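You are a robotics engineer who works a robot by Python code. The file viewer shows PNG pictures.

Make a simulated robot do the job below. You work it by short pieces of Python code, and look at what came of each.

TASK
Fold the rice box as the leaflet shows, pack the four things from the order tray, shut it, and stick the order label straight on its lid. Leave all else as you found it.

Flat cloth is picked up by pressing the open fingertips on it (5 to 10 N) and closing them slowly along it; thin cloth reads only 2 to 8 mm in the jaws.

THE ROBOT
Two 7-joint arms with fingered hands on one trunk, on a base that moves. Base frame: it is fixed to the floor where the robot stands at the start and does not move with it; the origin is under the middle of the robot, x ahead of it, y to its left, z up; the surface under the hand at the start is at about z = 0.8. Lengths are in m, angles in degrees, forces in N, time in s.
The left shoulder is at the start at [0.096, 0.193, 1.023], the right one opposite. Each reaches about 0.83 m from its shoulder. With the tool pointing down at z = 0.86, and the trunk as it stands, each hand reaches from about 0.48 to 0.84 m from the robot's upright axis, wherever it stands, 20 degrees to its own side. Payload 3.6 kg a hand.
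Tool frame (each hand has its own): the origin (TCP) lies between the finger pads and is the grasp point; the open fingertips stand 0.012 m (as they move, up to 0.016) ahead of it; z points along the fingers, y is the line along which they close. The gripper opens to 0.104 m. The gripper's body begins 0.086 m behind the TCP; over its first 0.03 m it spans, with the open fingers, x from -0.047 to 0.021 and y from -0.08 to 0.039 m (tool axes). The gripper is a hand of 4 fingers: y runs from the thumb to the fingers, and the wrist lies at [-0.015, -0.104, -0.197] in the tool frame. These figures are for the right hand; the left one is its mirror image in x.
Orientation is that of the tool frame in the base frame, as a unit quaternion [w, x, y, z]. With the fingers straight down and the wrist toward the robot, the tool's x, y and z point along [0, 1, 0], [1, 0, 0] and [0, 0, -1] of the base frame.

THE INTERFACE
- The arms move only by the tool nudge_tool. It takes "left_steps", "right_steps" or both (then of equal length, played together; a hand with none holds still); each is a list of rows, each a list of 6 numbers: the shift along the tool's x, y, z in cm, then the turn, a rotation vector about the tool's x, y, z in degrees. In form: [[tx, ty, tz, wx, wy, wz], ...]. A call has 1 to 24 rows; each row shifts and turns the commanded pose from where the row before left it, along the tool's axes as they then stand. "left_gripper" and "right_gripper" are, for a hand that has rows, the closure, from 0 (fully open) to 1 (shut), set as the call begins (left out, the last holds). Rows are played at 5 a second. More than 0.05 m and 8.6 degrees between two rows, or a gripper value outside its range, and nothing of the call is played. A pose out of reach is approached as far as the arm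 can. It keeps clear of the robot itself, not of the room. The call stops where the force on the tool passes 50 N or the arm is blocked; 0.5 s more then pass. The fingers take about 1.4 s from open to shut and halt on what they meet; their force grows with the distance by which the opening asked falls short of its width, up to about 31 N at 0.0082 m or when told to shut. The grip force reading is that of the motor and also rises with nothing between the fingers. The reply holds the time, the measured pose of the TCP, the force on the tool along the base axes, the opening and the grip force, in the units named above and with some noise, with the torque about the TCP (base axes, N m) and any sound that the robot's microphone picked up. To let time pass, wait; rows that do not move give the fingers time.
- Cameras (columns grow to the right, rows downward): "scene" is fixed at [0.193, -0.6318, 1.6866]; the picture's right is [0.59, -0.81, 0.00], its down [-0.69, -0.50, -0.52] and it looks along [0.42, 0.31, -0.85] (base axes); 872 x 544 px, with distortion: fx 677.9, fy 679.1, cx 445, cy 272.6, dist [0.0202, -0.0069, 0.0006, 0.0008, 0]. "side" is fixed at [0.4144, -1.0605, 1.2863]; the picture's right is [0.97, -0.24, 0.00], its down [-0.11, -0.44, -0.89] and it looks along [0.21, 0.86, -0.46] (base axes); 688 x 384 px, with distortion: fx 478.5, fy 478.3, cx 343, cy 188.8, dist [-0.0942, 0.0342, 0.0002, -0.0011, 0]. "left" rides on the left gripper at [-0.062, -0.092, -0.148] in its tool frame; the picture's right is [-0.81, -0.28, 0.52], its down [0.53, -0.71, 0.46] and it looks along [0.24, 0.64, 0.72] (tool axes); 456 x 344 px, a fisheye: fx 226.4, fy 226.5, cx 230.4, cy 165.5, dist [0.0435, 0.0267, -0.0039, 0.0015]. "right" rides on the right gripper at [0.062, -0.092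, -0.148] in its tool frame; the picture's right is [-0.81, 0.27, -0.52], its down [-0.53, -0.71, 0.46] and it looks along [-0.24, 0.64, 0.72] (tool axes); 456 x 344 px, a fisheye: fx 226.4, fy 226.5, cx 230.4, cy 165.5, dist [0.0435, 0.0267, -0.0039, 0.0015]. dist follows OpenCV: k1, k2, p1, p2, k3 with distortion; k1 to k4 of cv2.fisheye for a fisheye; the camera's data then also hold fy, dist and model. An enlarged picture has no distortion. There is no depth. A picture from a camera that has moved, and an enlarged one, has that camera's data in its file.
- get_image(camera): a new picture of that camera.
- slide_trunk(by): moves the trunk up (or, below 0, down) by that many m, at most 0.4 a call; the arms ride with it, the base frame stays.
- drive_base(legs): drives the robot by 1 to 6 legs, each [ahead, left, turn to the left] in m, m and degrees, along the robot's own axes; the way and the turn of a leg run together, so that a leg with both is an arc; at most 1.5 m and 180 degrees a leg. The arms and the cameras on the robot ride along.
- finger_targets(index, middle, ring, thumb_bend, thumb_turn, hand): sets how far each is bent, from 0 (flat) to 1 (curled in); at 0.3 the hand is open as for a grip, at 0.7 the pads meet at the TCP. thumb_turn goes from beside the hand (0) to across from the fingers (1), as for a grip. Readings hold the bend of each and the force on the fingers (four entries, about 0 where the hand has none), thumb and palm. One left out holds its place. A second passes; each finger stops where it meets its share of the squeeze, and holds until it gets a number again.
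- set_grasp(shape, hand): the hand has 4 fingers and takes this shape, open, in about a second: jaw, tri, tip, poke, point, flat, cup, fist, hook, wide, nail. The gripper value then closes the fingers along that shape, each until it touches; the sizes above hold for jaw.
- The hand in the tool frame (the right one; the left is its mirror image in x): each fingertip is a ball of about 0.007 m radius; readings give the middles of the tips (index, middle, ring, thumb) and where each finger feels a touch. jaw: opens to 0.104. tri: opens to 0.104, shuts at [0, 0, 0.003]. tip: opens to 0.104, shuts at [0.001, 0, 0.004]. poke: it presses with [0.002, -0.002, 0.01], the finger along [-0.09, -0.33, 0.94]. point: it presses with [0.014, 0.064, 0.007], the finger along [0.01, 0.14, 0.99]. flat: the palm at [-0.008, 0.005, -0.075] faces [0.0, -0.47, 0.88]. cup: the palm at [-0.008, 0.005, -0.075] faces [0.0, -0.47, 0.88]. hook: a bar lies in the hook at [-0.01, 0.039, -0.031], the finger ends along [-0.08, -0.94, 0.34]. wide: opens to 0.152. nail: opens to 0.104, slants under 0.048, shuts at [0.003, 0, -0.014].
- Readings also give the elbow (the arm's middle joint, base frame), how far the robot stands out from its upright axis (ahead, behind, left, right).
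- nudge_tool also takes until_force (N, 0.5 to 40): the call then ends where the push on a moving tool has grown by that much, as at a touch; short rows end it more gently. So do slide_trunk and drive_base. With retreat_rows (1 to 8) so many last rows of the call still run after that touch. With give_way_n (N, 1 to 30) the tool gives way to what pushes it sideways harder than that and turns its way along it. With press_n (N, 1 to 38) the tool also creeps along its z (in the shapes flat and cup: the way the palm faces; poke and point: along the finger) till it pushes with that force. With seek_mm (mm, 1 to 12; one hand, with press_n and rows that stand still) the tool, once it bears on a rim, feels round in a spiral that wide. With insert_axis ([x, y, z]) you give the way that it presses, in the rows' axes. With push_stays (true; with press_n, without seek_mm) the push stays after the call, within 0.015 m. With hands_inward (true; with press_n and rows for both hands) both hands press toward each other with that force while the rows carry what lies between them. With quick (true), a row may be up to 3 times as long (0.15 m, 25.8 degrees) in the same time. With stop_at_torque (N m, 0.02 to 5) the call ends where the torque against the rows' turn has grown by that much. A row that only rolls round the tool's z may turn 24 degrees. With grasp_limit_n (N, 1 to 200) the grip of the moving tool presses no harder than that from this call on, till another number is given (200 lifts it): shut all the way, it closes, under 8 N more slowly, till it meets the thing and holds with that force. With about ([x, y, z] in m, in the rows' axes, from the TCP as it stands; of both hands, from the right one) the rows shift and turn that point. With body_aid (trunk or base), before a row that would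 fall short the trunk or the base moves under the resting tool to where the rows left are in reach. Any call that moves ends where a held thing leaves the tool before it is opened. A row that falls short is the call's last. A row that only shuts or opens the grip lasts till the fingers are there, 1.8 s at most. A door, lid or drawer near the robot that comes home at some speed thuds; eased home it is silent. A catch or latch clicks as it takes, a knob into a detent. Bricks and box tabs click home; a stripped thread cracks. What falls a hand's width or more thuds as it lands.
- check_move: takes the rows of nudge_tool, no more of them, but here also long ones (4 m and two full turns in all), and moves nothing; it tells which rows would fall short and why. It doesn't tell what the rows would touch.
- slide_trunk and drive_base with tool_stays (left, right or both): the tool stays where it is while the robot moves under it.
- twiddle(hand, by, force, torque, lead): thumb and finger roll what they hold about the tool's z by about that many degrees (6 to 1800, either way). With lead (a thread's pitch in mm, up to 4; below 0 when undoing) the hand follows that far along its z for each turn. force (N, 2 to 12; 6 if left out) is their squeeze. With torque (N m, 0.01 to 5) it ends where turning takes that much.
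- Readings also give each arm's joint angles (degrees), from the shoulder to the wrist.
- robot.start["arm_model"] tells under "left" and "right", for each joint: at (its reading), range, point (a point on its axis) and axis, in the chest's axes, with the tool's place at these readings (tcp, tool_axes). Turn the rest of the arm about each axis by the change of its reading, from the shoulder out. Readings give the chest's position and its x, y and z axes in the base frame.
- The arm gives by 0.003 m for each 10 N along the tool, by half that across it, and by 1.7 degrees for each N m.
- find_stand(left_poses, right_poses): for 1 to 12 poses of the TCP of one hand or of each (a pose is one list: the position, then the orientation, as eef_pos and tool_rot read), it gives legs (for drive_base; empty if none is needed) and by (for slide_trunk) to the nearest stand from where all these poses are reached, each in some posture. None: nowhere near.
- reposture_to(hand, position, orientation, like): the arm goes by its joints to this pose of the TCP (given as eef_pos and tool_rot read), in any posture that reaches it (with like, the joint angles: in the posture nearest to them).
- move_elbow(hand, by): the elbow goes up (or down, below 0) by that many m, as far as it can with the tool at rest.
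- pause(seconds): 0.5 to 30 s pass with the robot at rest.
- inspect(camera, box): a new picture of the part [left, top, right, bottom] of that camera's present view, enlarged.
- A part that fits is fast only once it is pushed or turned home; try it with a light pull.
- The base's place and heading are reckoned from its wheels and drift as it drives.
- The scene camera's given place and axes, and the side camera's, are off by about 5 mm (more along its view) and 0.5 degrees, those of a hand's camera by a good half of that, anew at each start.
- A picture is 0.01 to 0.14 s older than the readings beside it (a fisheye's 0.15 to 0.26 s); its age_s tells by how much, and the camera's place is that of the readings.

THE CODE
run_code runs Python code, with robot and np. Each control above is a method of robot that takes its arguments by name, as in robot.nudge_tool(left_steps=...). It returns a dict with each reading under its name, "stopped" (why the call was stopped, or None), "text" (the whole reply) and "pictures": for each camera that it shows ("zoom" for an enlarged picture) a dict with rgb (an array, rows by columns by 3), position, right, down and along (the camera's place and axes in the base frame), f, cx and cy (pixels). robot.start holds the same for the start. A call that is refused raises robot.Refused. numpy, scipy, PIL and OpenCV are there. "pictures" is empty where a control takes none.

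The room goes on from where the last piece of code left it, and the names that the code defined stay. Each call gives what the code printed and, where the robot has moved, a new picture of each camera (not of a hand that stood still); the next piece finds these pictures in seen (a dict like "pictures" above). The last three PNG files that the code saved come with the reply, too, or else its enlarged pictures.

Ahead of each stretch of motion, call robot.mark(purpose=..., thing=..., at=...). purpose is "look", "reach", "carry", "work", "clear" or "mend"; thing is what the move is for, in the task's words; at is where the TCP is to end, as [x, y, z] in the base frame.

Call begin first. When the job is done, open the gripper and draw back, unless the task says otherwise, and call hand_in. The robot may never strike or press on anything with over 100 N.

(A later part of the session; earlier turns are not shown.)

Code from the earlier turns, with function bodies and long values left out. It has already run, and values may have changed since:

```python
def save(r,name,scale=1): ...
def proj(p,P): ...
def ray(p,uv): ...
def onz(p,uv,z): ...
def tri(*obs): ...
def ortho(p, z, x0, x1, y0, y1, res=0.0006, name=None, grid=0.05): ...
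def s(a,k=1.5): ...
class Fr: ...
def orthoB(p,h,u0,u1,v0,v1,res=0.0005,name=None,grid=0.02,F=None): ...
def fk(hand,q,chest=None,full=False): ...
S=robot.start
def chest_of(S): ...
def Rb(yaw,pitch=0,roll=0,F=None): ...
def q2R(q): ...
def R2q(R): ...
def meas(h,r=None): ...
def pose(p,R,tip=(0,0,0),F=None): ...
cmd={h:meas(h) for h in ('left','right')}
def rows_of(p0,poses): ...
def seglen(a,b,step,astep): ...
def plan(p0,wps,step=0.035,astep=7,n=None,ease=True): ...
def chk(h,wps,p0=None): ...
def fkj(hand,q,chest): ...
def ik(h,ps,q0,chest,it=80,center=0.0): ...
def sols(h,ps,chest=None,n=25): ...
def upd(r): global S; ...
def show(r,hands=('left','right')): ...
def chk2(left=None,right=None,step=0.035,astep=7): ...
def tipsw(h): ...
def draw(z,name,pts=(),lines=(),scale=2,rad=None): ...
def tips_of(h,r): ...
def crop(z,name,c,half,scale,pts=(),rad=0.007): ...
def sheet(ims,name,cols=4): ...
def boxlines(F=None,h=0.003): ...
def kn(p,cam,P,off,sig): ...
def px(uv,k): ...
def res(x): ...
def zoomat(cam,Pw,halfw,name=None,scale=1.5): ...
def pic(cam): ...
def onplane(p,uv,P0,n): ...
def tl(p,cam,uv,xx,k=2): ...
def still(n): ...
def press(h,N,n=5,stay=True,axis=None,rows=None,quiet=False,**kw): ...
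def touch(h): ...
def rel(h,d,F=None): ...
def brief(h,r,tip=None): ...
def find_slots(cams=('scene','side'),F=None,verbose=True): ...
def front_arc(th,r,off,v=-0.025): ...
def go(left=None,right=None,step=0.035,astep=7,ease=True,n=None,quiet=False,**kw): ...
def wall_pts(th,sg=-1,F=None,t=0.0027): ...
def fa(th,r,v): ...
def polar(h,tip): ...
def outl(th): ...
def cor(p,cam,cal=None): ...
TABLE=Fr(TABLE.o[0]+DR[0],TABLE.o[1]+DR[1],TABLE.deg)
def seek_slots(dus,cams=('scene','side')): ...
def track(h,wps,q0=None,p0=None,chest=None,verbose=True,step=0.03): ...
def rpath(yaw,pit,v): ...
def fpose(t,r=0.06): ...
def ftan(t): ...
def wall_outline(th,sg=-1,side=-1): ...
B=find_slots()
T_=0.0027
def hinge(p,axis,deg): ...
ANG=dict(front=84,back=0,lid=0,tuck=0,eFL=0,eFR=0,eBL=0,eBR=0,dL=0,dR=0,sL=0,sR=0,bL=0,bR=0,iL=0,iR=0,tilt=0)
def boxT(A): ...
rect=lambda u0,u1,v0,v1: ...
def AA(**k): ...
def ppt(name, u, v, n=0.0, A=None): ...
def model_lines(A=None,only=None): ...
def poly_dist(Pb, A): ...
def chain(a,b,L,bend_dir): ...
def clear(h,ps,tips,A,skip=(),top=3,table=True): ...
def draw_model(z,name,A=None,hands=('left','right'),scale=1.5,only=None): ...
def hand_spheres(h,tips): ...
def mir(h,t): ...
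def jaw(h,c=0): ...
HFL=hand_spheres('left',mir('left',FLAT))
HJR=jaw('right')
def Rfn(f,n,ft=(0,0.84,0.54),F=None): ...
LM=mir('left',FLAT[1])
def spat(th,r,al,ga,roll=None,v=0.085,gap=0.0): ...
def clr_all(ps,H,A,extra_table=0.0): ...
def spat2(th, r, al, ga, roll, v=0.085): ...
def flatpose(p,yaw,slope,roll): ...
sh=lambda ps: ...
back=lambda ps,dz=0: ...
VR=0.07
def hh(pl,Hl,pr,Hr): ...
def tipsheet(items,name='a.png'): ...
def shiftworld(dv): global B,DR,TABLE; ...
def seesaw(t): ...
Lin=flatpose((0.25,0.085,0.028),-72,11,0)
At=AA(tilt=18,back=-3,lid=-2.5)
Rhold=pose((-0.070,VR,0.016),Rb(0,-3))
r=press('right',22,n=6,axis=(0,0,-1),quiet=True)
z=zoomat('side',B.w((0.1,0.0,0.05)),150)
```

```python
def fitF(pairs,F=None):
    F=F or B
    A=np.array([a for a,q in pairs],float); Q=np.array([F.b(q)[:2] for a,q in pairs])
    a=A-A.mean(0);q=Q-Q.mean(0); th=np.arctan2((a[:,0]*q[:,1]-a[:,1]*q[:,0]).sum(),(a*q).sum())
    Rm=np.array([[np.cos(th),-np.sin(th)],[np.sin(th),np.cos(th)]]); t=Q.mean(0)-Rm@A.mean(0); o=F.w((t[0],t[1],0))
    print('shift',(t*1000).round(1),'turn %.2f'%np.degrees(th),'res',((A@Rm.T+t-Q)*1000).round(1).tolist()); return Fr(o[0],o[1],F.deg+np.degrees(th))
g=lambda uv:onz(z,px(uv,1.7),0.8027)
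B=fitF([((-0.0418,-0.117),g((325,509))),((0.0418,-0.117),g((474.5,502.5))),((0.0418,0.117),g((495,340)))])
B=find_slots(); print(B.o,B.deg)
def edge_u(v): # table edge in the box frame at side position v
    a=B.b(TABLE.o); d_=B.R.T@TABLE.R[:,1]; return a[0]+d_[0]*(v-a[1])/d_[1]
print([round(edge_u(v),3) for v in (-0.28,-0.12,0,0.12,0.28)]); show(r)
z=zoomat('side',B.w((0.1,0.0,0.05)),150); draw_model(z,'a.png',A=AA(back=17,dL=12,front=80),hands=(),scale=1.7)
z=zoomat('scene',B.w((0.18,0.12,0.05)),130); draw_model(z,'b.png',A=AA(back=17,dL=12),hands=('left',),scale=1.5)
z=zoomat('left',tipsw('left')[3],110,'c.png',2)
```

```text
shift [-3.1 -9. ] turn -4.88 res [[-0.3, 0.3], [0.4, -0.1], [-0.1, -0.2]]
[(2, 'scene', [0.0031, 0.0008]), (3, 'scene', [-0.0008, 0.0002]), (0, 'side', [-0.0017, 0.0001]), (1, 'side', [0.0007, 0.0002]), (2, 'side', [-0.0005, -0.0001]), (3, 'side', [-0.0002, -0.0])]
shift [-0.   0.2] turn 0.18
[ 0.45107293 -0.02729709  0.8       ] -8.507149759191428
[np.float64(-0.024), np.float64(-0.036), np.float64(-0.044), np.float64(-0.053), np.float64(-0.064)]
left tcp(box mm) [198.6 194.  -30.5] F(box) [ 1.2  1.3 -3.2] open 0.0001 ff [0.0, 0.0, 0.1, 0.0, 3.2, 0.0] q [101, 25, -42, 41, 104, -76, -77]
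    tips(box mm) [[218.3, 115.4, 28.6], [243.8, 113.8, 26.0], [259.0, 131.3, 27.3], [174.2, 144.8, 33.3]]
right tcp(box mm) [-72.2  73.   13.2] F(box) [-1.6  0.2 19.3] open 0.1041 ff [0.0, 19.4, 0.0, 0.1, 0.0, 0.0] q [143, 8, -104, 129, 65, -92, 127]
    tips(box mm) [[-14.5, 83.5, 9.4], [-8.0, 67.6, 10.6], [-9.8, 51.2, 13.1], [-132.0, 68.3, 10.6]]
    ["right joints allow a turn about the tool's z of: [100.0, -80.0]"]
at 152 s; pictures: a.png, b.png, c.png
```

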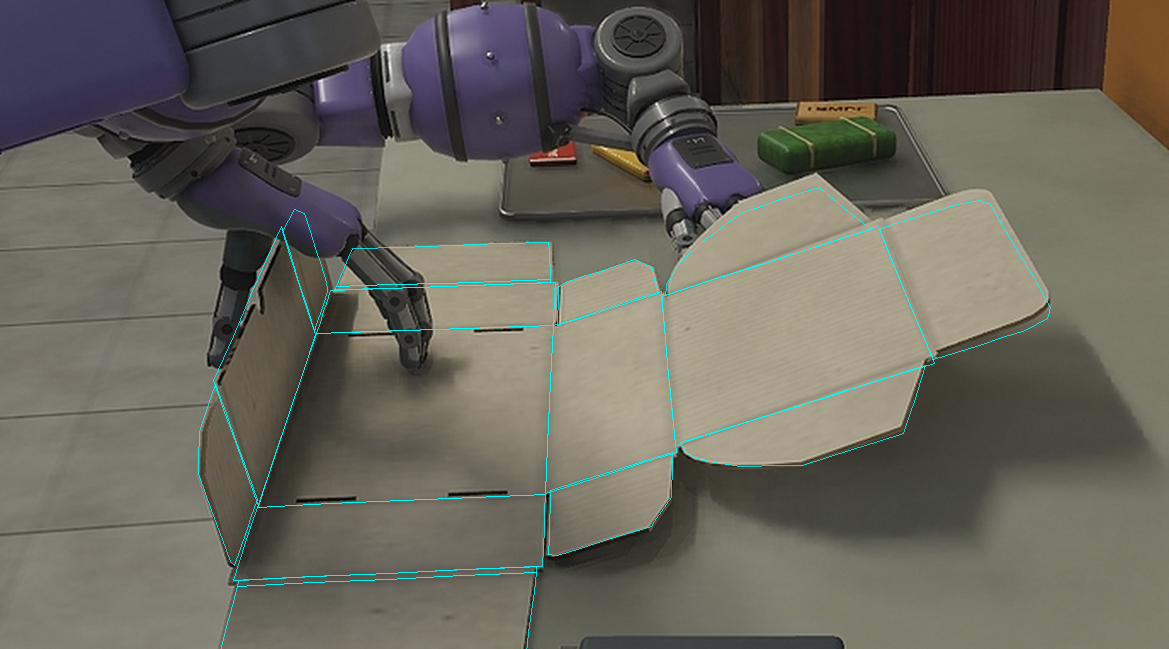

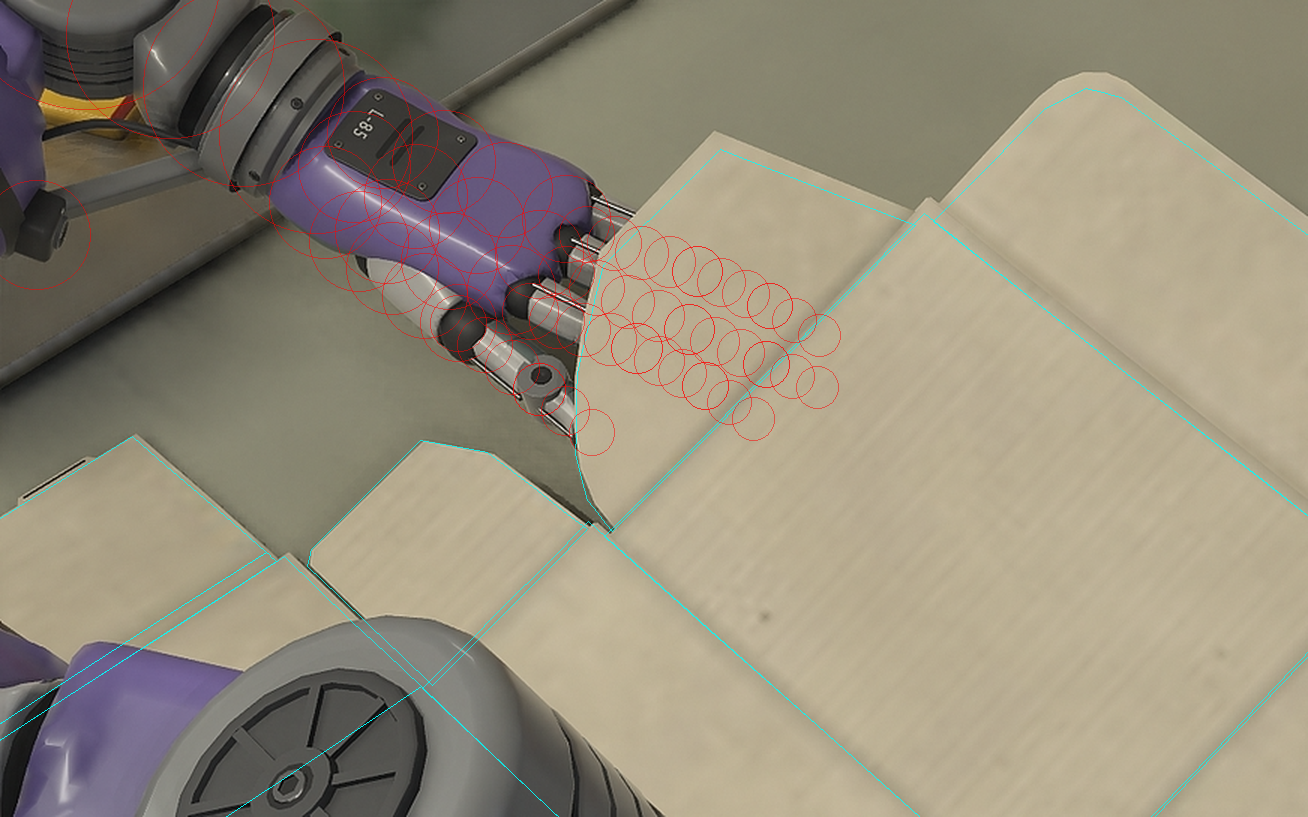

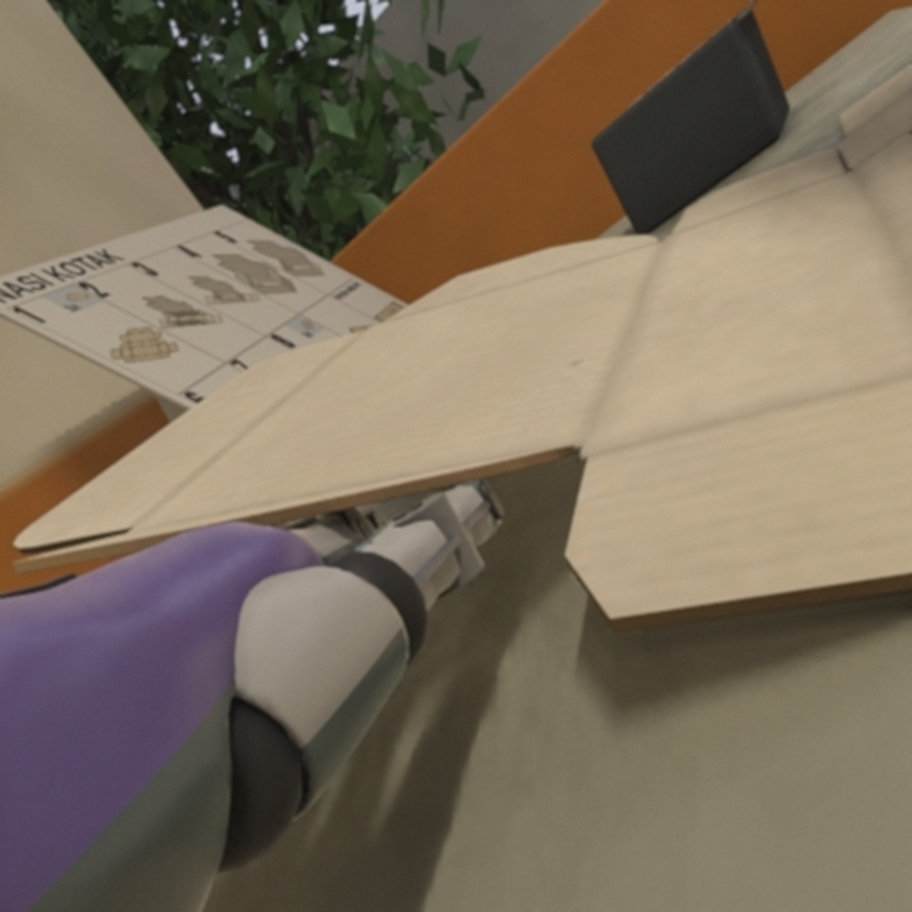

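```python
ANG['front']=81
def sweep(th,r,yaw,slope,roll,v=0.088):
    t=np.radians(th); N=np.array([-np.sin(t),0,np.cos(t)]); rho=np.array([np.cos(t),0,np.sin(t)])
    ps=flatpose(np.array([0.079,v,T_])+rho*r-N*0.011,yaw,slope,roll); nm,C,rr=HFL; Pb=B.b(ps[0]+C@ps[1].T)
    n=(Pb-[0.079,0,T_])@N+T_+rr-np.maximum(Pb[:,1]-0.111,0)*0.25; m=Pb[:,1]<0.18
    return (ps[0]-B.R@N*n[m].max(),ps[1])
SW3=[(27,.165,-69,8,5,.095),(37,.16,-73,5,14,.088),(49,.15,-78,3,29),(62,.14,-86,3,48),(80,.13,-97,5,70),(100,.118,-100,10,89),(115,.113,-104,12,100),(130,.11,-108,13,108)]
for a in SW3:
    ps=sweep(*a); print(a[0],clear('left',ps,HFL,AA(back=a[0],dL=10),top=6),(B.b(ps[0]+ps[1]@np.array([0.015,-0.104,-0.197]))).round(3),hh(ps,HFL,meas('right'),HJR))
Q,E=track('left',[sweep(*a) for a in SW3]); print(Q[:,3].round())
chk2(left=[sweep(*a) for a in SW3])
for t in (120,130,135): print(t,clear('right',meas('right'),HJR,AA(back=t),skip=('base','TABLE','front'),top=3))
```

```text
27 [(-2, 'dL', 'th3'), (8, 'lid', 'idx2'), (21, 'back', 'th3'), (22, 'eBL', 'th2'), (37, 'TABLE', 'idx3'), (54, 'tuck', 'ring3')] [0.149 0.342 0.119] (176, 'th3', 'mid2')
37 [(-1, 'dL', 'th3'), (6, 'lid', 'idx2'), (19, 'back', 'th3'), (20, 'eBL', 'th3'), (53, 'TABLE', 'th3'), (56, 'tuck', 'ring2')] [0.146 0.343 0.13 ] (168, 'th3', 'mid2')
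49 [(-2, 'dL', 'th3'), (3, 'lid', 'idx2'), (13, 'eBL', 'th3'), (16, 'back', 'th3'), (59, 'TABLE', 'cam'), (59, 'tuck', 'ring2')] [0.13  0.349 0.145] (153, 'th3', 'mid1')
62 [(-1, 'dL', 'idx2'), (0, 'lid', 'idx2'), (9, 'eBL', 'th3'), (19, 'back', 'th3'), (58, 'TABLE', 'cam'), (62, 'tuck', 'ring2')] [0.119 0.356 0.159] (141, 'th3', 'mid1')
80 [(0, 'dL', 'idx3'), (0, 'lid', 'idx3'), (9, 'eBL', 'th3'), (24, 'back', 'th3'), (62, 'TABLE', 'cam'), (68, 'tuck', 'ring2')] [0.115 0.359 0.169] (117, 'idx3', 'mid1')
100 [(0, 'dL', 'idx3'), (0, 'lid', 'idx3'), (6, 'eBL', 'th3'), (13, 'back', 'idx3'), (70, 'TABLE', 'cam'), (70, 'sL', 'th3')] [0.081 0.357 0.174] (83, 'idx3', 'mid1')
115 [(0, 'lid', 'idx3'), (1, 'dL', 'idx3'), (9, 'back', 'idx3'), (9, 'eBL', 'th3'), (63, 'sL', 'th3'), (66, 'TABLE', 'th3')] [0.071 0.355 0.166] (60, 'idx3', 'mid1')
130 [(0, 'lid', 'idx3'), (2, 'dL', 'idx3'), (6, 'back', 'idx3'), (9, 'eBL', 'th3'), (51, 'sL', 'th3'), (54, 'TABLE', 'th3')] [0.067 0.352 0.152] (37, 'mid3', 'mid1')
left err 0.0000 min margins [70, 47, 107, 42, 47, 23, 1] end [81, 28, -15, 79, 117, -92, -171] elbow z min 0.84
[44. 46. 51. 54. 57. 59. 60. 61. 61. 61. 68. 73. 76. 78. 79.]
['every row is in reach']
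120 [(30, 'sL', 'idx3'), (34, 'eFL', 'palm'), (41, 'lid', 'mid1')]
130 [(18, 'tuck', 'wrist'), (25, 'lid', 'mid1'), (30, 'back', 'mid1')]
135 [(-6, 'tuck', 'wrist'), (13, 'lid', 'cuff'), (24, 'back', 'mid1')]
at 152 s; pictures: scene, side
```

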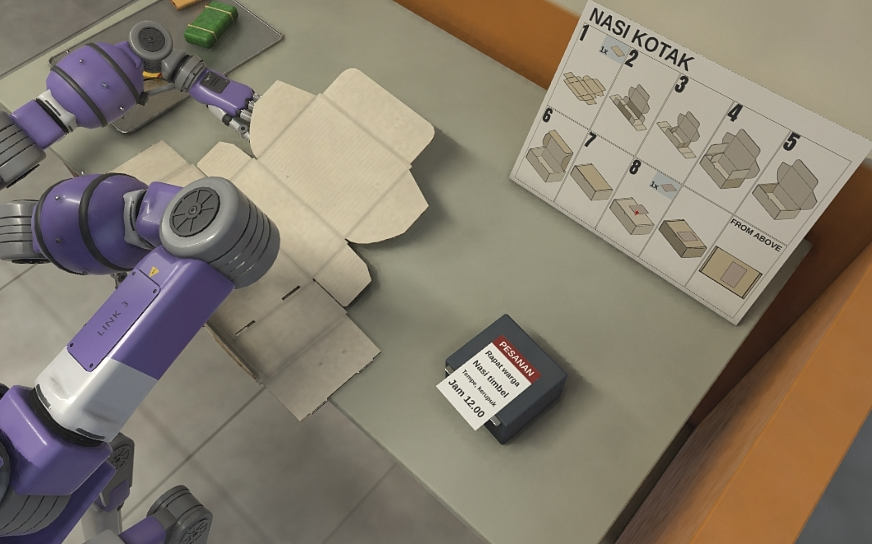

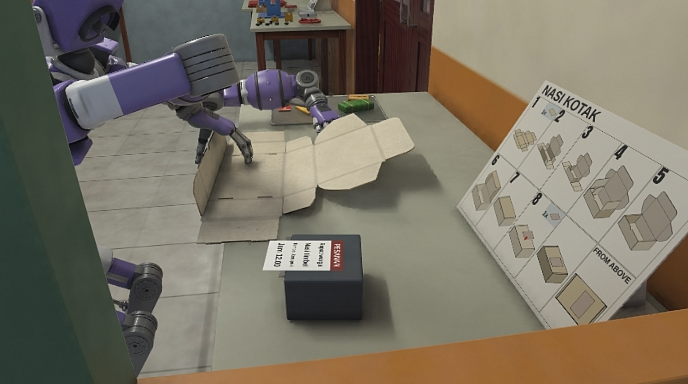

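```python
def arm_spheres(h,q=None):
    P,R,J,pts=fkj(h,np.array(q if q is not None else S[h+'_joint angles'],float),chest_of(S)); w=P+R@mir(h,(-0.015,-0.104,-0.197))
    a=J[3:,4]/0.2; a=a*np.sign(a@(w-pts[4])); e=pts[3]
    sp=[(e,0.055),(w-a*0.19,0.04),(w-a*0.14,0.05),(w-a*0.10,0.058),(w-a*0.05,0.045),(w,0.045),((e+pts[1])/2,0.045),(0.75*e+0.25*pts[1],0.045)]
    return np.array([s_[0] for s_ in sp]),np.array([s_[1] for s_ in sp])
C,rr=arm_spheres('right'); print(B.b(C).round(3))
for t in (105,110,115,120,125,130):
    D=poly_dist(B.b(C),AA(back=t)); print(t,{k:((D[k]-rr)*1000).min().round() for k in('lid','tuck','dR')})
z=zoomat('scene',B.w((-0.05,-0.05,0.2)),250); draw(z,'a.png',pts=list(C),rad=0.052,scale=1.2)
SW3[5:]=[(100,.118,-95,10,88),(115,.113,-90,14,98),(131,.11,-86,16,104)]
for a in SW3[4:]:
    ps=sweep(*a); print(a[0],clear('left',ps,HFL,AA(back=a[0],dL=10),top=6),(B.b(ps[0]+ps[1]@np.array([0.015,-0.104,-0.197]))).round(3),hh(ps,HFL,meas('right'),HJR))
Q,E=track('left',[sweep(*a) for a in SW3])
```

```text
[[-0.035 -0.186  0.301]
 [-0.067 -0.093  0.272]
 [-0.095 -0.056  0.256]
 [-0.118 -0.025  0.243]
 [-0.146  0.013  0.227]
 [-0.175  0.05   0.211]
 [-0.186 -0.2    0.262]
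 [-0.11  -0.193  0.282]]
105 {'lid': np.float64(59.0), 'tuck': np.float64(31.0), 'dR': np.float64(62.0)}
110 {'lid': np.float64(46.0), 'tuck': np.float64(5.0), 'dR': np.float64(52.0)}
115 {'lid': np.float64(38.0), 'tuck': np.float64(-21.0), 'dR': np.float64(45.0)}
120 {'lid': np.float64(30.0), 'tuck': np.float64(-32.0), 'dR': np.float64(43.0)}
125 {'lid': np.float64(25.0), 'tuck': np.float64(-46.0), 'dR': np.float64(47.0)}
130 {'lid': np.float64(22.0), 'tuck': np.float64(-50.0), 'dR': np.float64(51.0)}
80 [(0, 'dL', 'idx3'), (0, 'lid', 'idx3'), (9, 'eBL', 'th3'), (24, 'back', 'th3'), (62, 'TABLE', 'cam'), (68, 'tuck', 'ring2')] [0.115 0.359 0.169] (117, 'idx3', 'mid1')
100 [(0, 'dL', 'idx3'), (0, 'lid', 'idx3'), (3, 'eBL', 'th3'), (14, 'back', 'idx3'), (70, 'TABLE', 'cam'), (71, 'sL', 'th3')] [0.059 0.357 0.174] (83, 'idx3', 'mid1')
115 [(0, 'dL', 'idx3'), (0, 'lid', 'idx3'), (1, 'eBL', 'th3'), (10, 'back', 'idx3'), (67, 'sL', 'th3'), (69, 'TABLE', 'th3')] [0.009 0.352 0.177] (61, 'idx3', 'mid1')
131 [(-1, 'eBL', 'th3'), (0, 'dL', 'idx3'), (0, 'lid', 'idx3'), (9, 'back', 'idx3'), (56, 'sL', 'th3'), (59, 'TABLE', 'th3')] [-0.034  0.348  0.168] (39, 'mid3', 'mid1')
left err 0.0000 min margins [70, 47, 107, 37, 50, 32, 17] end [65, 38, -7, 107, 107, -69, -155] elbow z min 0.82
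at 152 s; pictures: a.png
```

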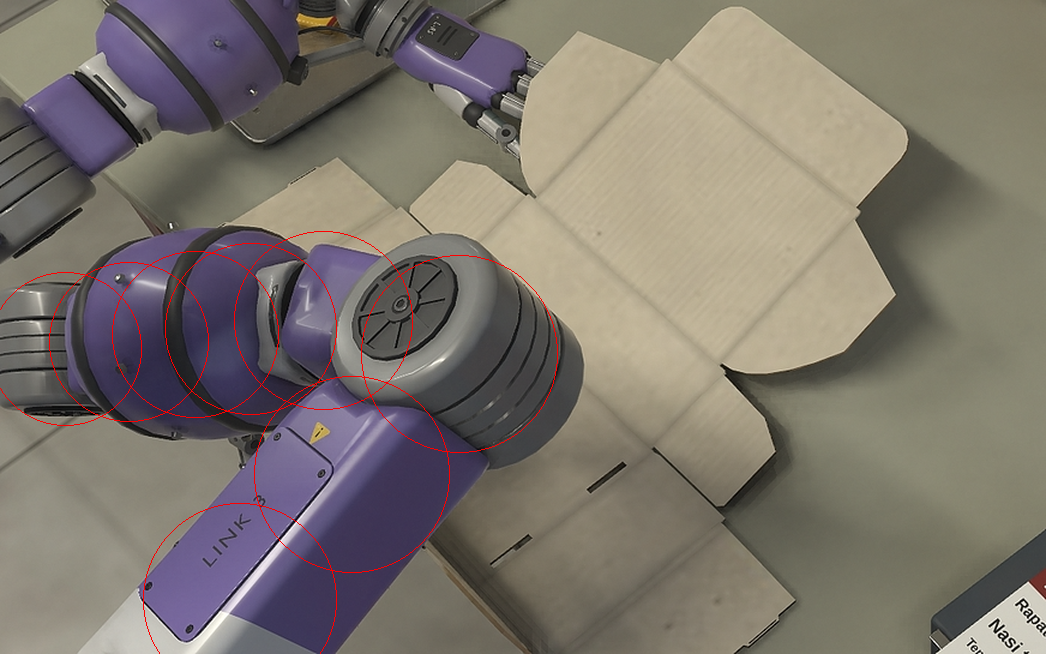

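```python
robot.mark(purpose='work',thing='back wall with the lid (fold up)',at=sweep(*SW3[-1])[0].tolist())
r=go(left=[sweep(*a) for a in SW3[:4]],step=0.022,astep=6,quiet=True); brief('left',r,LM); brief('right',r); print(S['left_elbow'])
z=zoomat('side',B.w((0.08,0.0,0.12)),170); draw_model(z,'a.png',A=AA(back=62,dL=10),hands=(),scale=1.5)
if S['left_elbow'][2]>0.86 and S['left_finger forces'][0]+S['left_finger forces'][1]+S['left_finger forces'][4]>0.3:
    r=go(left=[sweep(*a) for a in SW3[4:6]]+[sweep(106,.116,-93,12,92)],step=0.022,astep=6,quiet=True); brief('left',r,LM); brief('right',r); print(S['left_elbow'])
    z=zoomat('side',B.w((0.05,0.0,0.14)),170); draw_model(z,'b.png',A=AA(back=106,dL=10),hands=(),scale=1.7)
```

```text
left pt [162.8  88.4 118. ] F [ 2.7 -0.1 -1. ] [2.5, 0.1, 0.0, 0.0, 0.0, 0.1] ['left_touch: [[-0.0139, 0.0723, -0.0597], -, -, -]'] 
right pt [-70.5  73.9  13.6] F [ 1.5 -2.3 23. ] [0.1, 23.0, 0.0, 0.1, 0.1, 0.1] ['right_touch: [-, [-0.0097, 0.0626, 0.0109], -, -]'] 
[0.3382, 0.3317, 0.8992]
left pt [ 60.6  87.  119. ] F [1.5 0.2 1.5] [1.5, 0.1, 0.0, 0.0, 0.3, 0.0] ['left_touch: [[-0.0165, 0.0988, -0.03], -, -, -]'] 
right pt [-70.4  73.8  13.7] F [ 1.3 -2.3 23.6] [0.0, 22.8, 0.1, 0.1, 0.0, 0.1] ['right_touch: [-, [-0.0099, 0.0622, 0.0109], -, -]'] 
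[0.2834, 0.3719, 0.8559]
at 157 s; pictures: scene, left, side, a.png, b.png
```

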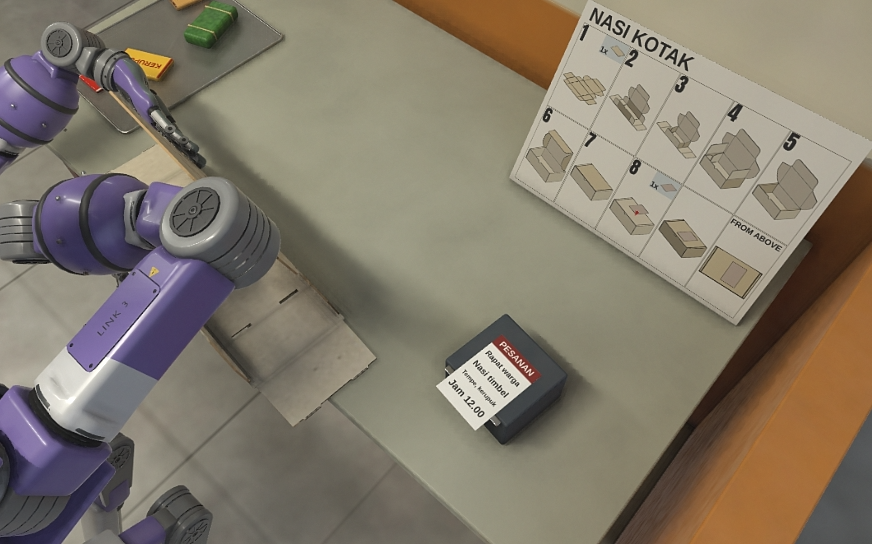

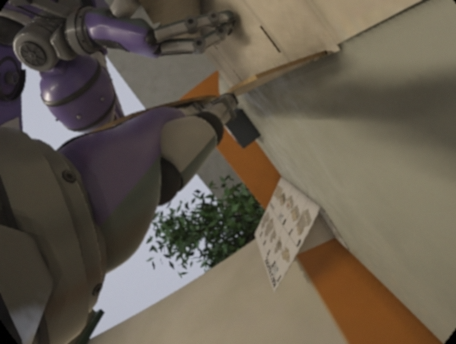

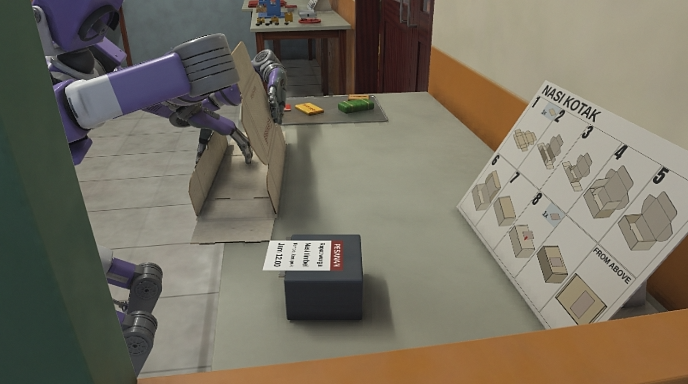

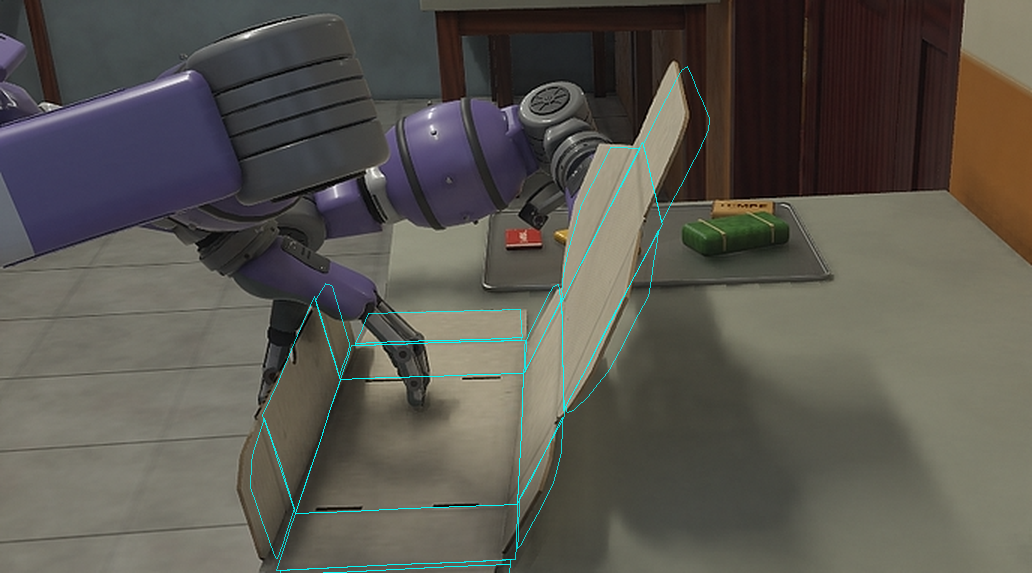

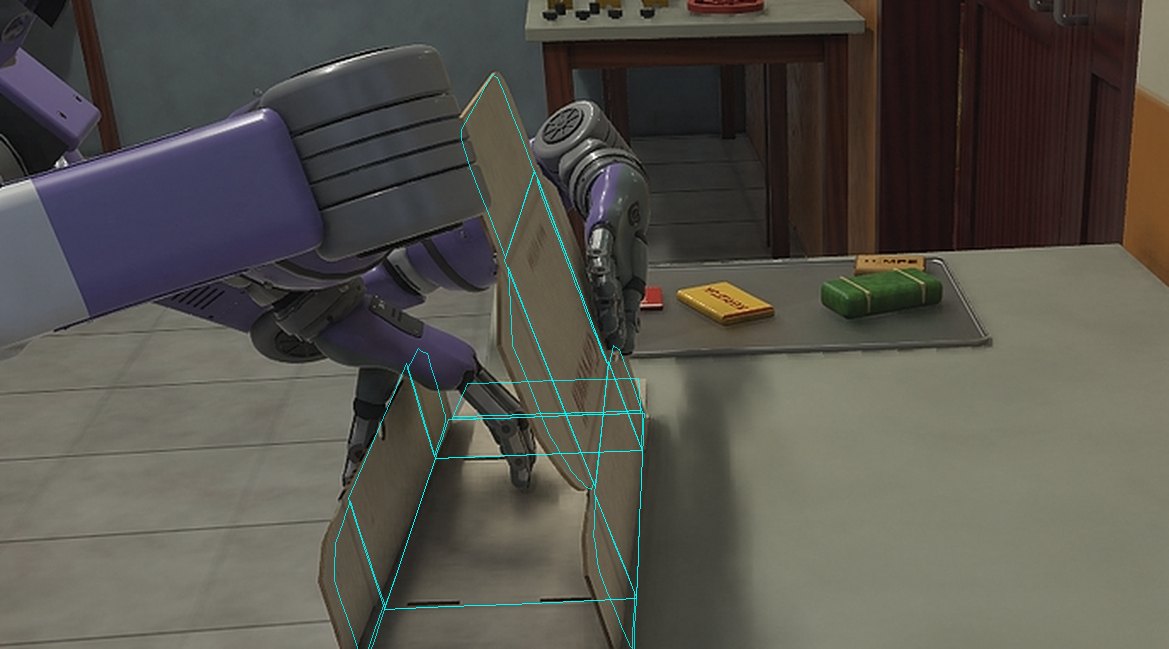

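```python
import inspect as _i
print({k:S[k] for k in S if k not in ('text','pictures')})
print(ANG)
a=robot.get_image(camera='scene'); b=robot.get_image(camera='side')
from PIL import Image
Image.fromarray(a['pictures']['scene']['rgb']).save('sc.png'); Image.fromarray(b['pictures']['side']['rgb']).save('sd.png')
```

```text
{'stopped': None, 'time': 157.2, 'left_eef_pos': [0.6117, 0.1119, 0.9267], 'left_tool_rot': [0.19, 0.657, -0.339, 0.646], 'left_ft_force': [1.5, 0.0, 1.5], 'left_torque': [-0.08, 0.03, 0.07], 'left_opening': 0.0, 'left_finger_force': 0.0, 'left_shape': 'flat', 'left_bend': [0.0, 0.0, 0.0, 0.71, 0.0], 'left_finger forces': [1.5, 0.1, 0.0, 0.0, 0.3, 0.0], 'left_fingertips': [[-0.0115, 0.0971, -0.025], [0.0093, 0.1062, -0.0188], [0.032, 0.0965, -0.024], [-0.0418, 0.0566, -0.0466]], 'left_joint angles': [80.5, 36.8, -20.2, 88.0, 114.4, -72.9, -150.8], 'left_elbow': [0.2834, 0.3719, 0.8559], 'right_eef_pos': [0.3924, 0.0561, 0.8137], 'right_tool_rot': [0.001, 0.731, 0.682, 0.001], 'right_ft_force': [0.9, -2.5, 23.6], 'right_torque': [-0.33, -1.42, -0.09], 'right_opening': 0.1041, 'right_finger_force': 0.0, 'right_shape': 'jaw', 'right_bend': [0.3, 0.3, 0.3, 0.3, 0.97], 'right_finger forces': [0.0, 22.8, 0.1, 0.1, 0.0, 0.1], 'right_fingertips': [[0.0056, 0.0584, 0.0036], [-0.0107, 0.0597, 0.0044], [-0.0269, 0.0603, -0.0002], [0.0003, -0.0601, 0.0015]], 'right_joint angles': [142.7, 8.2, -104.3, 129.3, 64.3, -92.5, 126.7], 'right_elbow': [0.3886, -0.2071, 1.1013], 'trunk travel left (down, up)': [-0.25, 0.286], 'robot x, y, heading': [-0.0069, 0.0003, -0.1], 'stands out': [0.608, 0.292, 0.444, 0.282], 'chest position': [0.0713, 0.0023, 1.0349], 'chest axes': [[0.8021, -0.0008, -0.5972], [0.0013, 1.0, 0.0004], [0.5972, -0.0011, 0.8021]], 'arm_model': {'left':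 {'at': [126.44, 20.29, -55.29, 105.91, 58.73, -115.17, 67.56], 'range': [[-66.0, 170.0], [-23.0, 147.0], [-147.0, 147.0], [2.0, 144.0], [-164.0, 164.0], [-115.0, 115.0], [-172.0, 172.0]], 'point': [[0.02, 0.1246, 0.0], [0.02, 0.1926, 0.0], [0.0906, 0.2251, 0.0521], [0.2522, 0.2783, 0.1921], [0.2438, 0.2048, 0.2543], [0.1828, 0.041, 0.3426], [0.2356, 0.0409, 0.3272]], 'axis': [[0.0, -1.0, 0.0], [-0.594, 0.0, 0.8045], [-0.7545, -0.3468, -0.5571], [0.6471, -0.5341, -0.544], [0.3116, 0.8365, -0.4507], [-0.2589, -0.3816, -0.8873], [-0.96, 0.0001, 0.28]], 'slides': [False, False, False, False, False, False, False], 'tcp': [0.3845, 0.0259, 0.247], 'tool_axes': [[0.0001, 1.0, 0.0001], [0.8014, -0.0002, 0.5981], [0.5981, 0.0, -0.8014]]}, 'right': {'at': [43.16, 102.06, 40.25, 111.29, 102.95, -94.57, 28.86], 'range': [[-66.0, 170.0], [-23.0, 147.0], [-147.0, 147.0], [2.0, 144.0], [-164.0, 164.0], [-115.0, 115.0], [-172.0, 172.0]], 'point': [[0.02, -0.1246, 0.0], [0.02, -0.1926, 0.0], [0.0066, -0.2841, 0.0143], [-0.0209, -0.4938, 0.0762], [-0.008, -0.4746, 0.1701], [0.0249, -0.3805, 0.3386], [0.0777, -0.3805, 0.3232]], 'axis': [[0.0, -1.0, 0.0], [-0.7295, 0.0, -0.684], [-0.1429, -0.9779, 0.1523], [-0.9819, 0.1594, 0.1025], [0.1679, 0.4808, 0.8606], [0.1344, -0.876, 0.4632], [0.9601, -0.0005, -0.2797]], 'slides': [False, False, False, False, False, False, False], 'tcp': [0.2266, -0.3656, 0.2431], 'tool_axes': [[0.0007, 1.0, 0.0003], [0.8012, -0.0007, 0.5984], [0.5984, -0.0001, -0.8012]]}}, "left joints allow a turn about the tool's z of": [230.0, -180.0], "right joints allow a turn about the tool's z of": [100.0, -80.0], 'left_touch': [[-0.0165, 0.0988, -0.03], None, None, None], 'left_mean force': [0.77, 0.17, -2.8], 'left_still pressing with': 18, 'right_mean force': [-4.31, -0.14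, 15.52], 'right_touch': [None, [-0.0099, 0.0622, 0.0109], None, None], 'right hand out of reach, approached as far as the arm can': 'row 1 (row 1: joint 2 at its end (1 is at the shoulder); short by 0.006 m and 0.0 degrees)', 'right_still pressing with': 22}
{'front': 81, 'back': 0, 'lid': 0, 'tuck': 0, 'eFL': 0, 'eFR': 0, 'eBL': 0, 'eBR': 0, 'dL': 0, 'dR': 0, 'sL': 0, 'sR': 0, 'bL': 0, 'bR': 0, 'iL': 0, 'iR': 0, 'tilt': 0}
at 157 s; pictures: sc.png, sd.png
```

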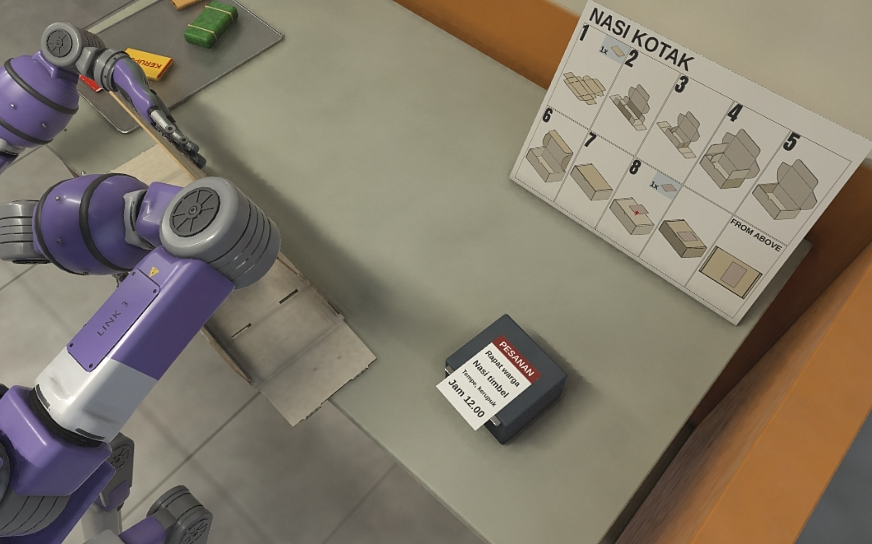

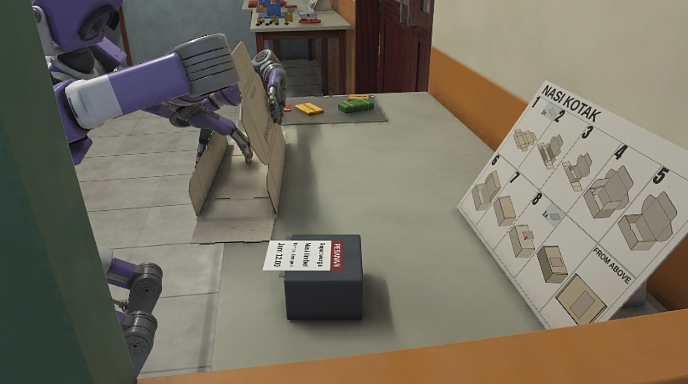

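```python
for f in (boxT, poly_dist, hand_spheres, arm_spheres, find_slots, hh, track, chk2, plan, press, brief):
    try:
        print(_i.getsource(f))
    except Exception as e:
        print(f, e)
print(SW3, T_)
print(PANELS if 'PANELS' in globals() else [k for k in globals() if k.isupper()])
z=zoomat('side',B.w([0.05,0,0.13]),120)
draw_model(z,'a.png',A=AA(back=106))
z=zoomat('side',B.w([0.05,0,0.13]),120,name='b.png')
```

```text
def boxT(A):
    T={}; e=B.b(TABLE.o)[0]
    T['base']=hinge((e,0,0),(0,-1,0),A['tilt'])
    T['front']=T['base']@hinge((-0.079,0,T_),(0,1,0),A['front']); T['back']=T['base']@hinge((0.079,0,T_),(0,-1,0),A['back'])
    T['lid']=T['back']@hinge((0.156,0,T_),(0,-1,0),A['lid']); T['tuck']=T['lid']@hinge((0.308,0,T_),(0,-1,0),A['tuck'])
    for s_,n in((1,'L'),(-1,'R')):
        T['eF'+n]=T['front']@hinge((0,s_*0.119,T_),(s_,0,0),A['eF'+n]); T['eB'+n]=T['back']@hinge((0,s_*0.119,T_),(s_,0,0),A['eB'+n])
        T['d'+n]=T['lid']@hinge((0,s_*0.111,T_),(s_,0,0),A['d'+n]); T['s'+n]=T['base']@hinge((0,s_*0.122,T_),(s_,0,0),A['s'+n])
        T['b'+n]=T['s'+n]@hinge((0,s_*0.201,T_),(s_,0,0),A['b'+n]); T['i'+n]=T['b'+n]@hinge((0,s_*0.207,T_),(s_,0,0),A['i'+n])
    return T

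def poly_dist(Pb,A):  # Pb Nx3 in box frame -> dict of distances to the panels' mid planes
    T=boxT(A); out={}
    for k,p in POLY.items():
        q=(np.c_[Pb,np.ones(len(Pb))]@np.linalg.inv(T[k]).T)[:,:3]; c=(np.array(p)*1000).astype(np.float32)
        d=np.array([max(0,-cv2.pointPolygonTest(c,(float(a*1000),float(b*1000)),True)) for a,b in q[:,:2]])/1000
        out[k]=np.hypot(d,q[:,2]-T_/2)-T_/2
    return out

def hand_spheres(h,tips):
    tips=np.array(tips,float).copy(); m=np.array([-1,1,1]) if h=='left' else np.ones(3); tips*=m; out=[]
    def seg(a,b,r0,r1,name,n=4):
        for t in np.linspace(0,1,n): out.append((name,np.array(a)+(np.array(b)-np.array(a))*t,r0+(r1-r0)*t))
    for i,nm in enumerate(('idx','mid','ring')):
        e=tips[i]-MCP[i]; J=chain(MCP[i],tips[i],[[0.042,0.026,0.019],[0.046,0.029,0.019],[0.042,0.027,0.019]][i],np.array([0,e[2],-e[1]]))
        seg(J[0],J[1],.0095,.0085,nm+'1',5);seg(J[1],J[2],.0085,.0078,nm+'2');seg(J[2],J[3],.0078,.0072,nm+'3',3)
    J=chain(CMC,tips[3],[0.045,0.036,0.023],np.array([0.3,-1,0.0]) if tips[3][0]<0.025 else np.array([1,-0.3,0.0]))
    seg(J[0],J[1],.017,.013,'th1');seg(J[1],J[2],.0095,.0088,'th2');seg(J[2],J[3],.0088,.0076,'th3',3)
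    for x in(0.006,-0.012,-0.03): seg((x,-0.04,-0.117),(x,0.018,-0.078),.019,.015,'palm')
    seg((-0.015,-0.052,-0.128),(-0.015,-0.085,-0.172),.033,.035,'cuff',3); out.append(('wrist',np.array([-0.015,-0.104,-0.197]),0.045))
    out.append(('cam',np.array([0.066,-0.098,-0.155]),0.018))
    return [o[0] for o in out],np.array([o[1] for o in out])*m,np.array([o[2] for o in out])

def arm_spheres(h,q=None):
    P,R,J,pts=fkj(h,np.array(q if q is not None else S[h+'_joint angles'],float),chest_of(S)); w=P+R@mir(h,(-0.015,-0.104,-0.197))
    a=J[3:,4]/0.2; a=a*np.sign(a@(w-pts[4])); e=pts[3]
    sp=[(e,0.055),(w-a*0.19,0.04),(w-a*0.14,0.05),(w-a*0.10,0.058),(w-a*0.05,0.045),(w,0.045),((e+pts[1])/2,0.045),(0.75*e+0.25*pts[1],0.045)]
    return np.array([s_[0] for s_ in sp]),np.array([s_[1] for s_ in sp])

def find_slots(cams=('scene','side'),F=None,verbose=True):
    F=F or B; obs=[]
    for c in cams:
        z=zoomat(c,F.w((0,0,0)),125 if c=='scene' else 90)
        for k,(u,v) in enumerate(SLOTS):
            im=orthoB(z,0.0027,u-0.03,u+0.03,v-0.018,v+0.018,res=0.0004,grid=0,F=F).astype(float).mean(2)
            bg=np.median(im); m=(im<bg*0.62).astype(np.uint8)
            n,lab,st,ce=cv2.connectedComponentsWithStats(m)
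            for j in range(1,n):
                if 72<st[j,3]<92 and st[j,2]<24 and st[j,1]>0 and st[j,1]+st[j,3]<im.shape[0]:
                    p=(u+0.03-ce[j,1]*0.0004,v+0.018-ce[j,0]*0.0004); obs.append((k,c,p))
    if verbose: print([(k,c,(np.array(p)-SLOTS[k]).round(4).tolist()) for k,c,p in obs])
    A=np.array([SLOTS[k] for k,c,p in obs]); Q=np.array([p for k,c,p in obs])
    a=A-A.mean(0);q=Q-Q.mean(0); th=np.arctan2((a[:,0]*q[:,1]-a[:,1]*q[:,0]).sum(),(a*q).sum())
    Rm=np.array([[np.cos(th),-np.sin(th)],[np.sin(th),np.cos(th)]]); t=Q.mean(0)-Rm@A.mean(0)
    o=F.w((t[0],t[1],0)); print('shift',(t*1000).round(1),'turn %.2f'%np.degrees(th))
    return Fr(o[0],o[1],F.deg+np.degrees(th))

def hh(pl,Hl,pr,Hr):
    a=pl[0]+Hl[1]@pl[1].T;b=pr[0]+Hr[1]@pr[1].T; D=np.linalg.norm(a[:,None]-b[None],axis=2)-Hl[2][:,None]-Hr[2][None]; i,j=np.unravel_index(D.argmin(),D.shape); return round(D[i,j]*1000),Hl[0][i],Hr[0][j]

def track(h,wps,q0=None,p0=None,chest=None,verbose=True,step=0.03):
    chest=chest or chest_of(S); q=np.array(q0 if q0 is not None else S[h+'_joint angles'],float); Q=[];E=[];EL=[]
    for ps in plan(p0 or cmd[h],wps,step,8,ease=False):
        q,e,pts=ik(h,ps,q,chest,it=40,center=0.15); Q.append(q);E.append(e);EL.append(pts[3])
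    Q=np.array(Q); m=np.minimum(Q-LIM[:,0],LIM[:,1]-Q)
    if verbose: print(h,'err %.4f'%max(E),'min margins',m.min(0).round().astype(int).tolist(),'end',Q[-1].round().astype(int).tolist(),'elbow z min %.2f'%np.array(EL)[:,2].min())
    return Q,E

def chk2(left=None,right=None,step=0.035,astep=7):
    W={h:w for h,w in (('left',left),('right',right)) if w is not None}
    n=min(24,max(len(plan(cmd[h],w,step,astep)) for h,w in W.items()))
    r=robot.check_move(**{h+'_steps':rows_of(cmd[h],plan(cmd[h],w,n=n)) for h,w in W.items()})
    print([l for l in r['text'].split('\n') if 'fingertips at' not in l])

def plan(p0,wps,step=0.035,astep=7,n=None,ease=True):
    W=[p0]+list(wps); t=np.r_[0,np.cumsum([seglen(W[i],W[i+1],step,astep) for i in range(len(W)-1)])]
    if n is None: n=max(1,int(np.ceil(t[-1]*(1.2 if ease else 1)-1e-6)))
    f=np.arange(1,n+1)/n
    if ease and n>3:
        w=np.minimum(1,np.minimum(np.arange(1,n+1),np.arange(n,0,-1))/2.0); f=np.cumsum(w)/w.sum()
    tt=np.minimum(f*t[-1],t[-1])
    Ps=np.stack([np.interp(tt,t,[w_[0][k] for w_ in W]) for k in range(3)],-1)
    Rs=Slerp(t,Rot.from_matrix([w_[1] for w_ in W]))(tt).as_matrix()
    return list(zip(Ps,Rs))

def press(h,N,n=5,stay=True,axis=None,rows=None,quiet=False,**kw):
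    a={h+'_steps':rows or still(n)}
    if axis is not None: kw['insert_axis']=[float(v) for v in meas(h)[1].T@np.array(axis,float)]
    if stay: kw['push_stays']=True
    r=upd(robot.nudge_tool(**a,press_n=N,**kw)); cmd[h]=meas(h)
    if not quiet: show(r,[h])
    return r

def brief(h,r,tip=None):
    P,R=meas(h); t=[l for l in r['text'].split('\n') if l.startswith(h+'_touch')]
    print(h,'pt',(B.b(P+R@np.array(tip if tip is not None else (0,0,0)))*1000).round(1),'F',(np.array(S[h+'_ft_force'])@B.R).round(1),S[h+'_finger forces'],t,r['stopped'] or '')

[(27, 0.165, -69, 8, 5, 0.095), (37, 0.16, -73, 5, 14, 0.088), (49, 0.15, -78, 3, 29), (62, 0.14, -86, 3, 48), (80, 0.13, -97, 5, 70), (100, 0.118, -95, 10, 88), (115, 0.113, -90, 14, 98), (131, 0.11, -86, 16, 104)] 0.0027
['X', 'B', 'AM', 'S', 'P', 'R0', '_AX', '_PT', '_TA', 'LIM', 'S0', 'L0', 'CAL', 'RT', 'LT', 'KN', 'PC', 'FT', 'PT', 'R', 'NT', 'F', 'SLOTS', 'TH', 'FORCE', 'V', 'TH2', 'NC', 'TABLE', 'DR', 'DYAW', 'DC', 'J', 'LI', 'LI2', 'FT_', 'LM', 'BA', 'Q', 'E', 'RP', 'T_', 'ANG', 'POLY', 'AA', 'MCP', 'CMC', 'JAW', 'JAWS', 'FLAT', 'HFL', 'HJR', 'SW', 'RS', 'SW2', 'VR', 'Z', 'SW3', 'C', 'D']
at 157 s; pictures: a.png, b.png
```

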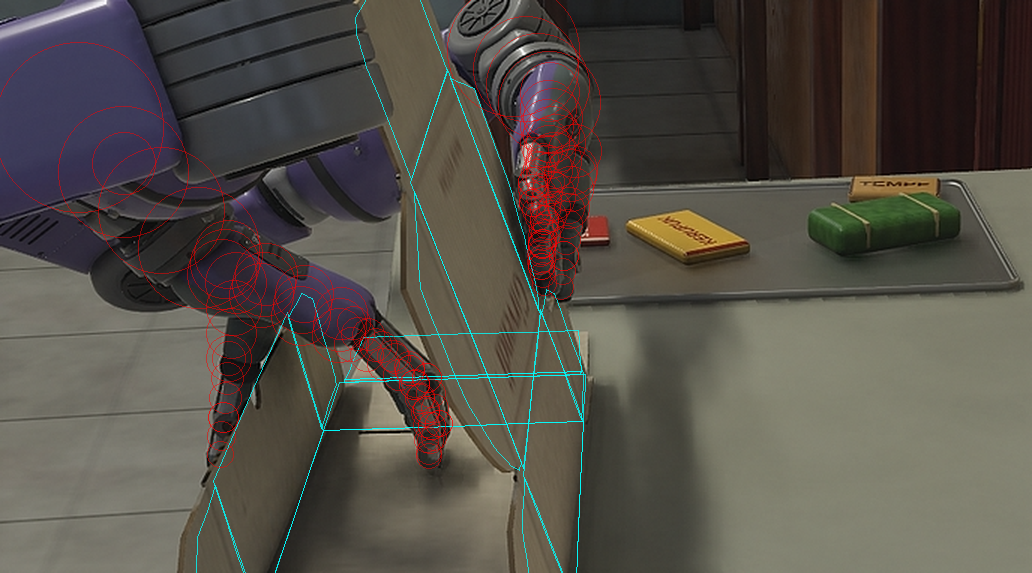

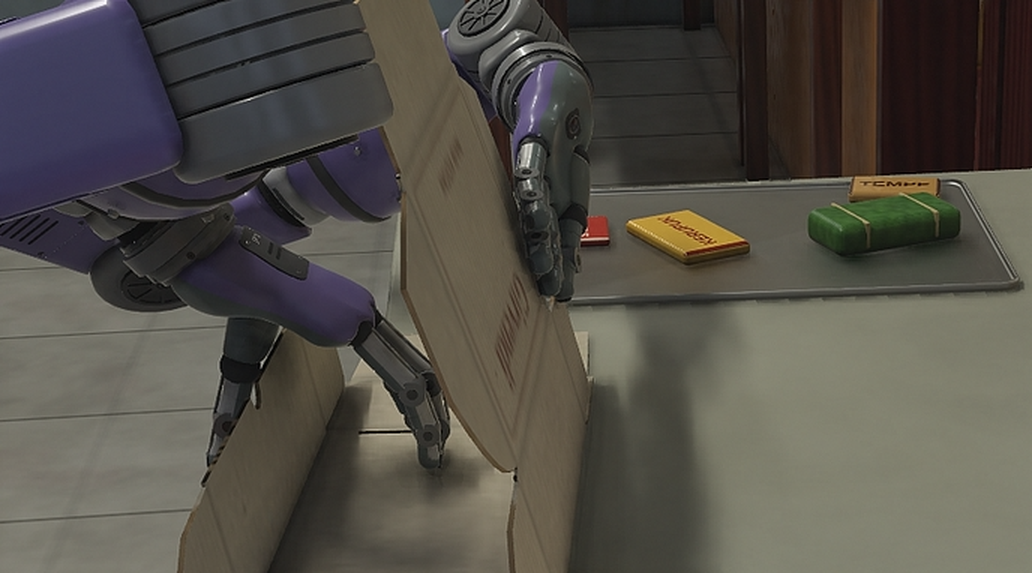

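```python
W=[sweep(115,.110,-90,14,98),sweep(124,.105,-88,15,101)]
track('left',W)
chk2(left=W)
Cs,rs=arm_spheres('right')
for b,l in ((106,0),(112,0),(118,0),(124,-10),(128,-15)):
    A=AA(back=b,lid=l); D_=poly_dist(B.b(Cs),A)
    print(b,l,{k:int(((D_[k]-rs).min())*1000) for k in ('lid','tuck','dR','back')}, clear('right',meas('right'),S['right_fingertips'],A,skip=('base','front','TABLE')))
print((B.b(Cs)*1000).round())
Q,E=track('left',W,verbose=False)
print([B.b(arm_spheres('left',q)[0])[:2].round(3).tolist() for q in Q])
print(hh(W[-1],HFL,meas('right'),HJR))
```

```text
left err 0.0000 min margins [95, 60, 131, 43, 52, 44, 17] end [69, 38, -11, 101, 109, -70, -155] elbow z min 0.83
['every row is in reach']
106 0 {'lid': 55, 'tuck': 25, 'dR': 60, 'back': 182} [(30, 'sL', 'idx3'), (35, 'eFL', 'palm'), (60, 'back', 'mid1')]
112 0 {'lid': 41, 'tuck': -6, 'dR': 47, 'back': 178} [(30, 'sL', 'idx3'), (35, 'eFL', 'palm'), (52, 'back', 'mid1')]
118 0 {'lid': 32, 'tuck': -34, 'dR': 42, 'back': 176} [(30, 'sL', 'idx3'), (35, 'eFL', 'palm'), (43, 'lid', 'mid1')]
124 -10 {'lid': 34, 'tuck': -28, 'dR': 43, 'back': 174} [(30, 'sL', 'idx3'), (35, 'eFL', 'palm'), (35, 'lid', 'mid1')]
128 -15 {'lid': 34, 'tuck': -29, 'dR': 44, 'back': 173} [(30, 'lid', 'mid1'), (30, 'sL', 'idx3'), (31, 'back', 'mid1')]
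[[ -34. -187.  302.]
 [ -66.  -95.  273.]
 [ -94.  -57.  256.]
 [-117.  -27.  243.]
 [-145.   11.  227.]
 [-173.   49.  210.]
 [-185. -201.  263.]
 [-109. -194.  282.]]
[[[-0.242, 0.374, 0.044], [-0.145, 0.379, 0.077]], [[-0.264, 0.375, 0.028], [-0.168, 0.379, 0.064]]]
(47, 'mid3', 'mid1')
at 157 s; pictures: scene, side
```

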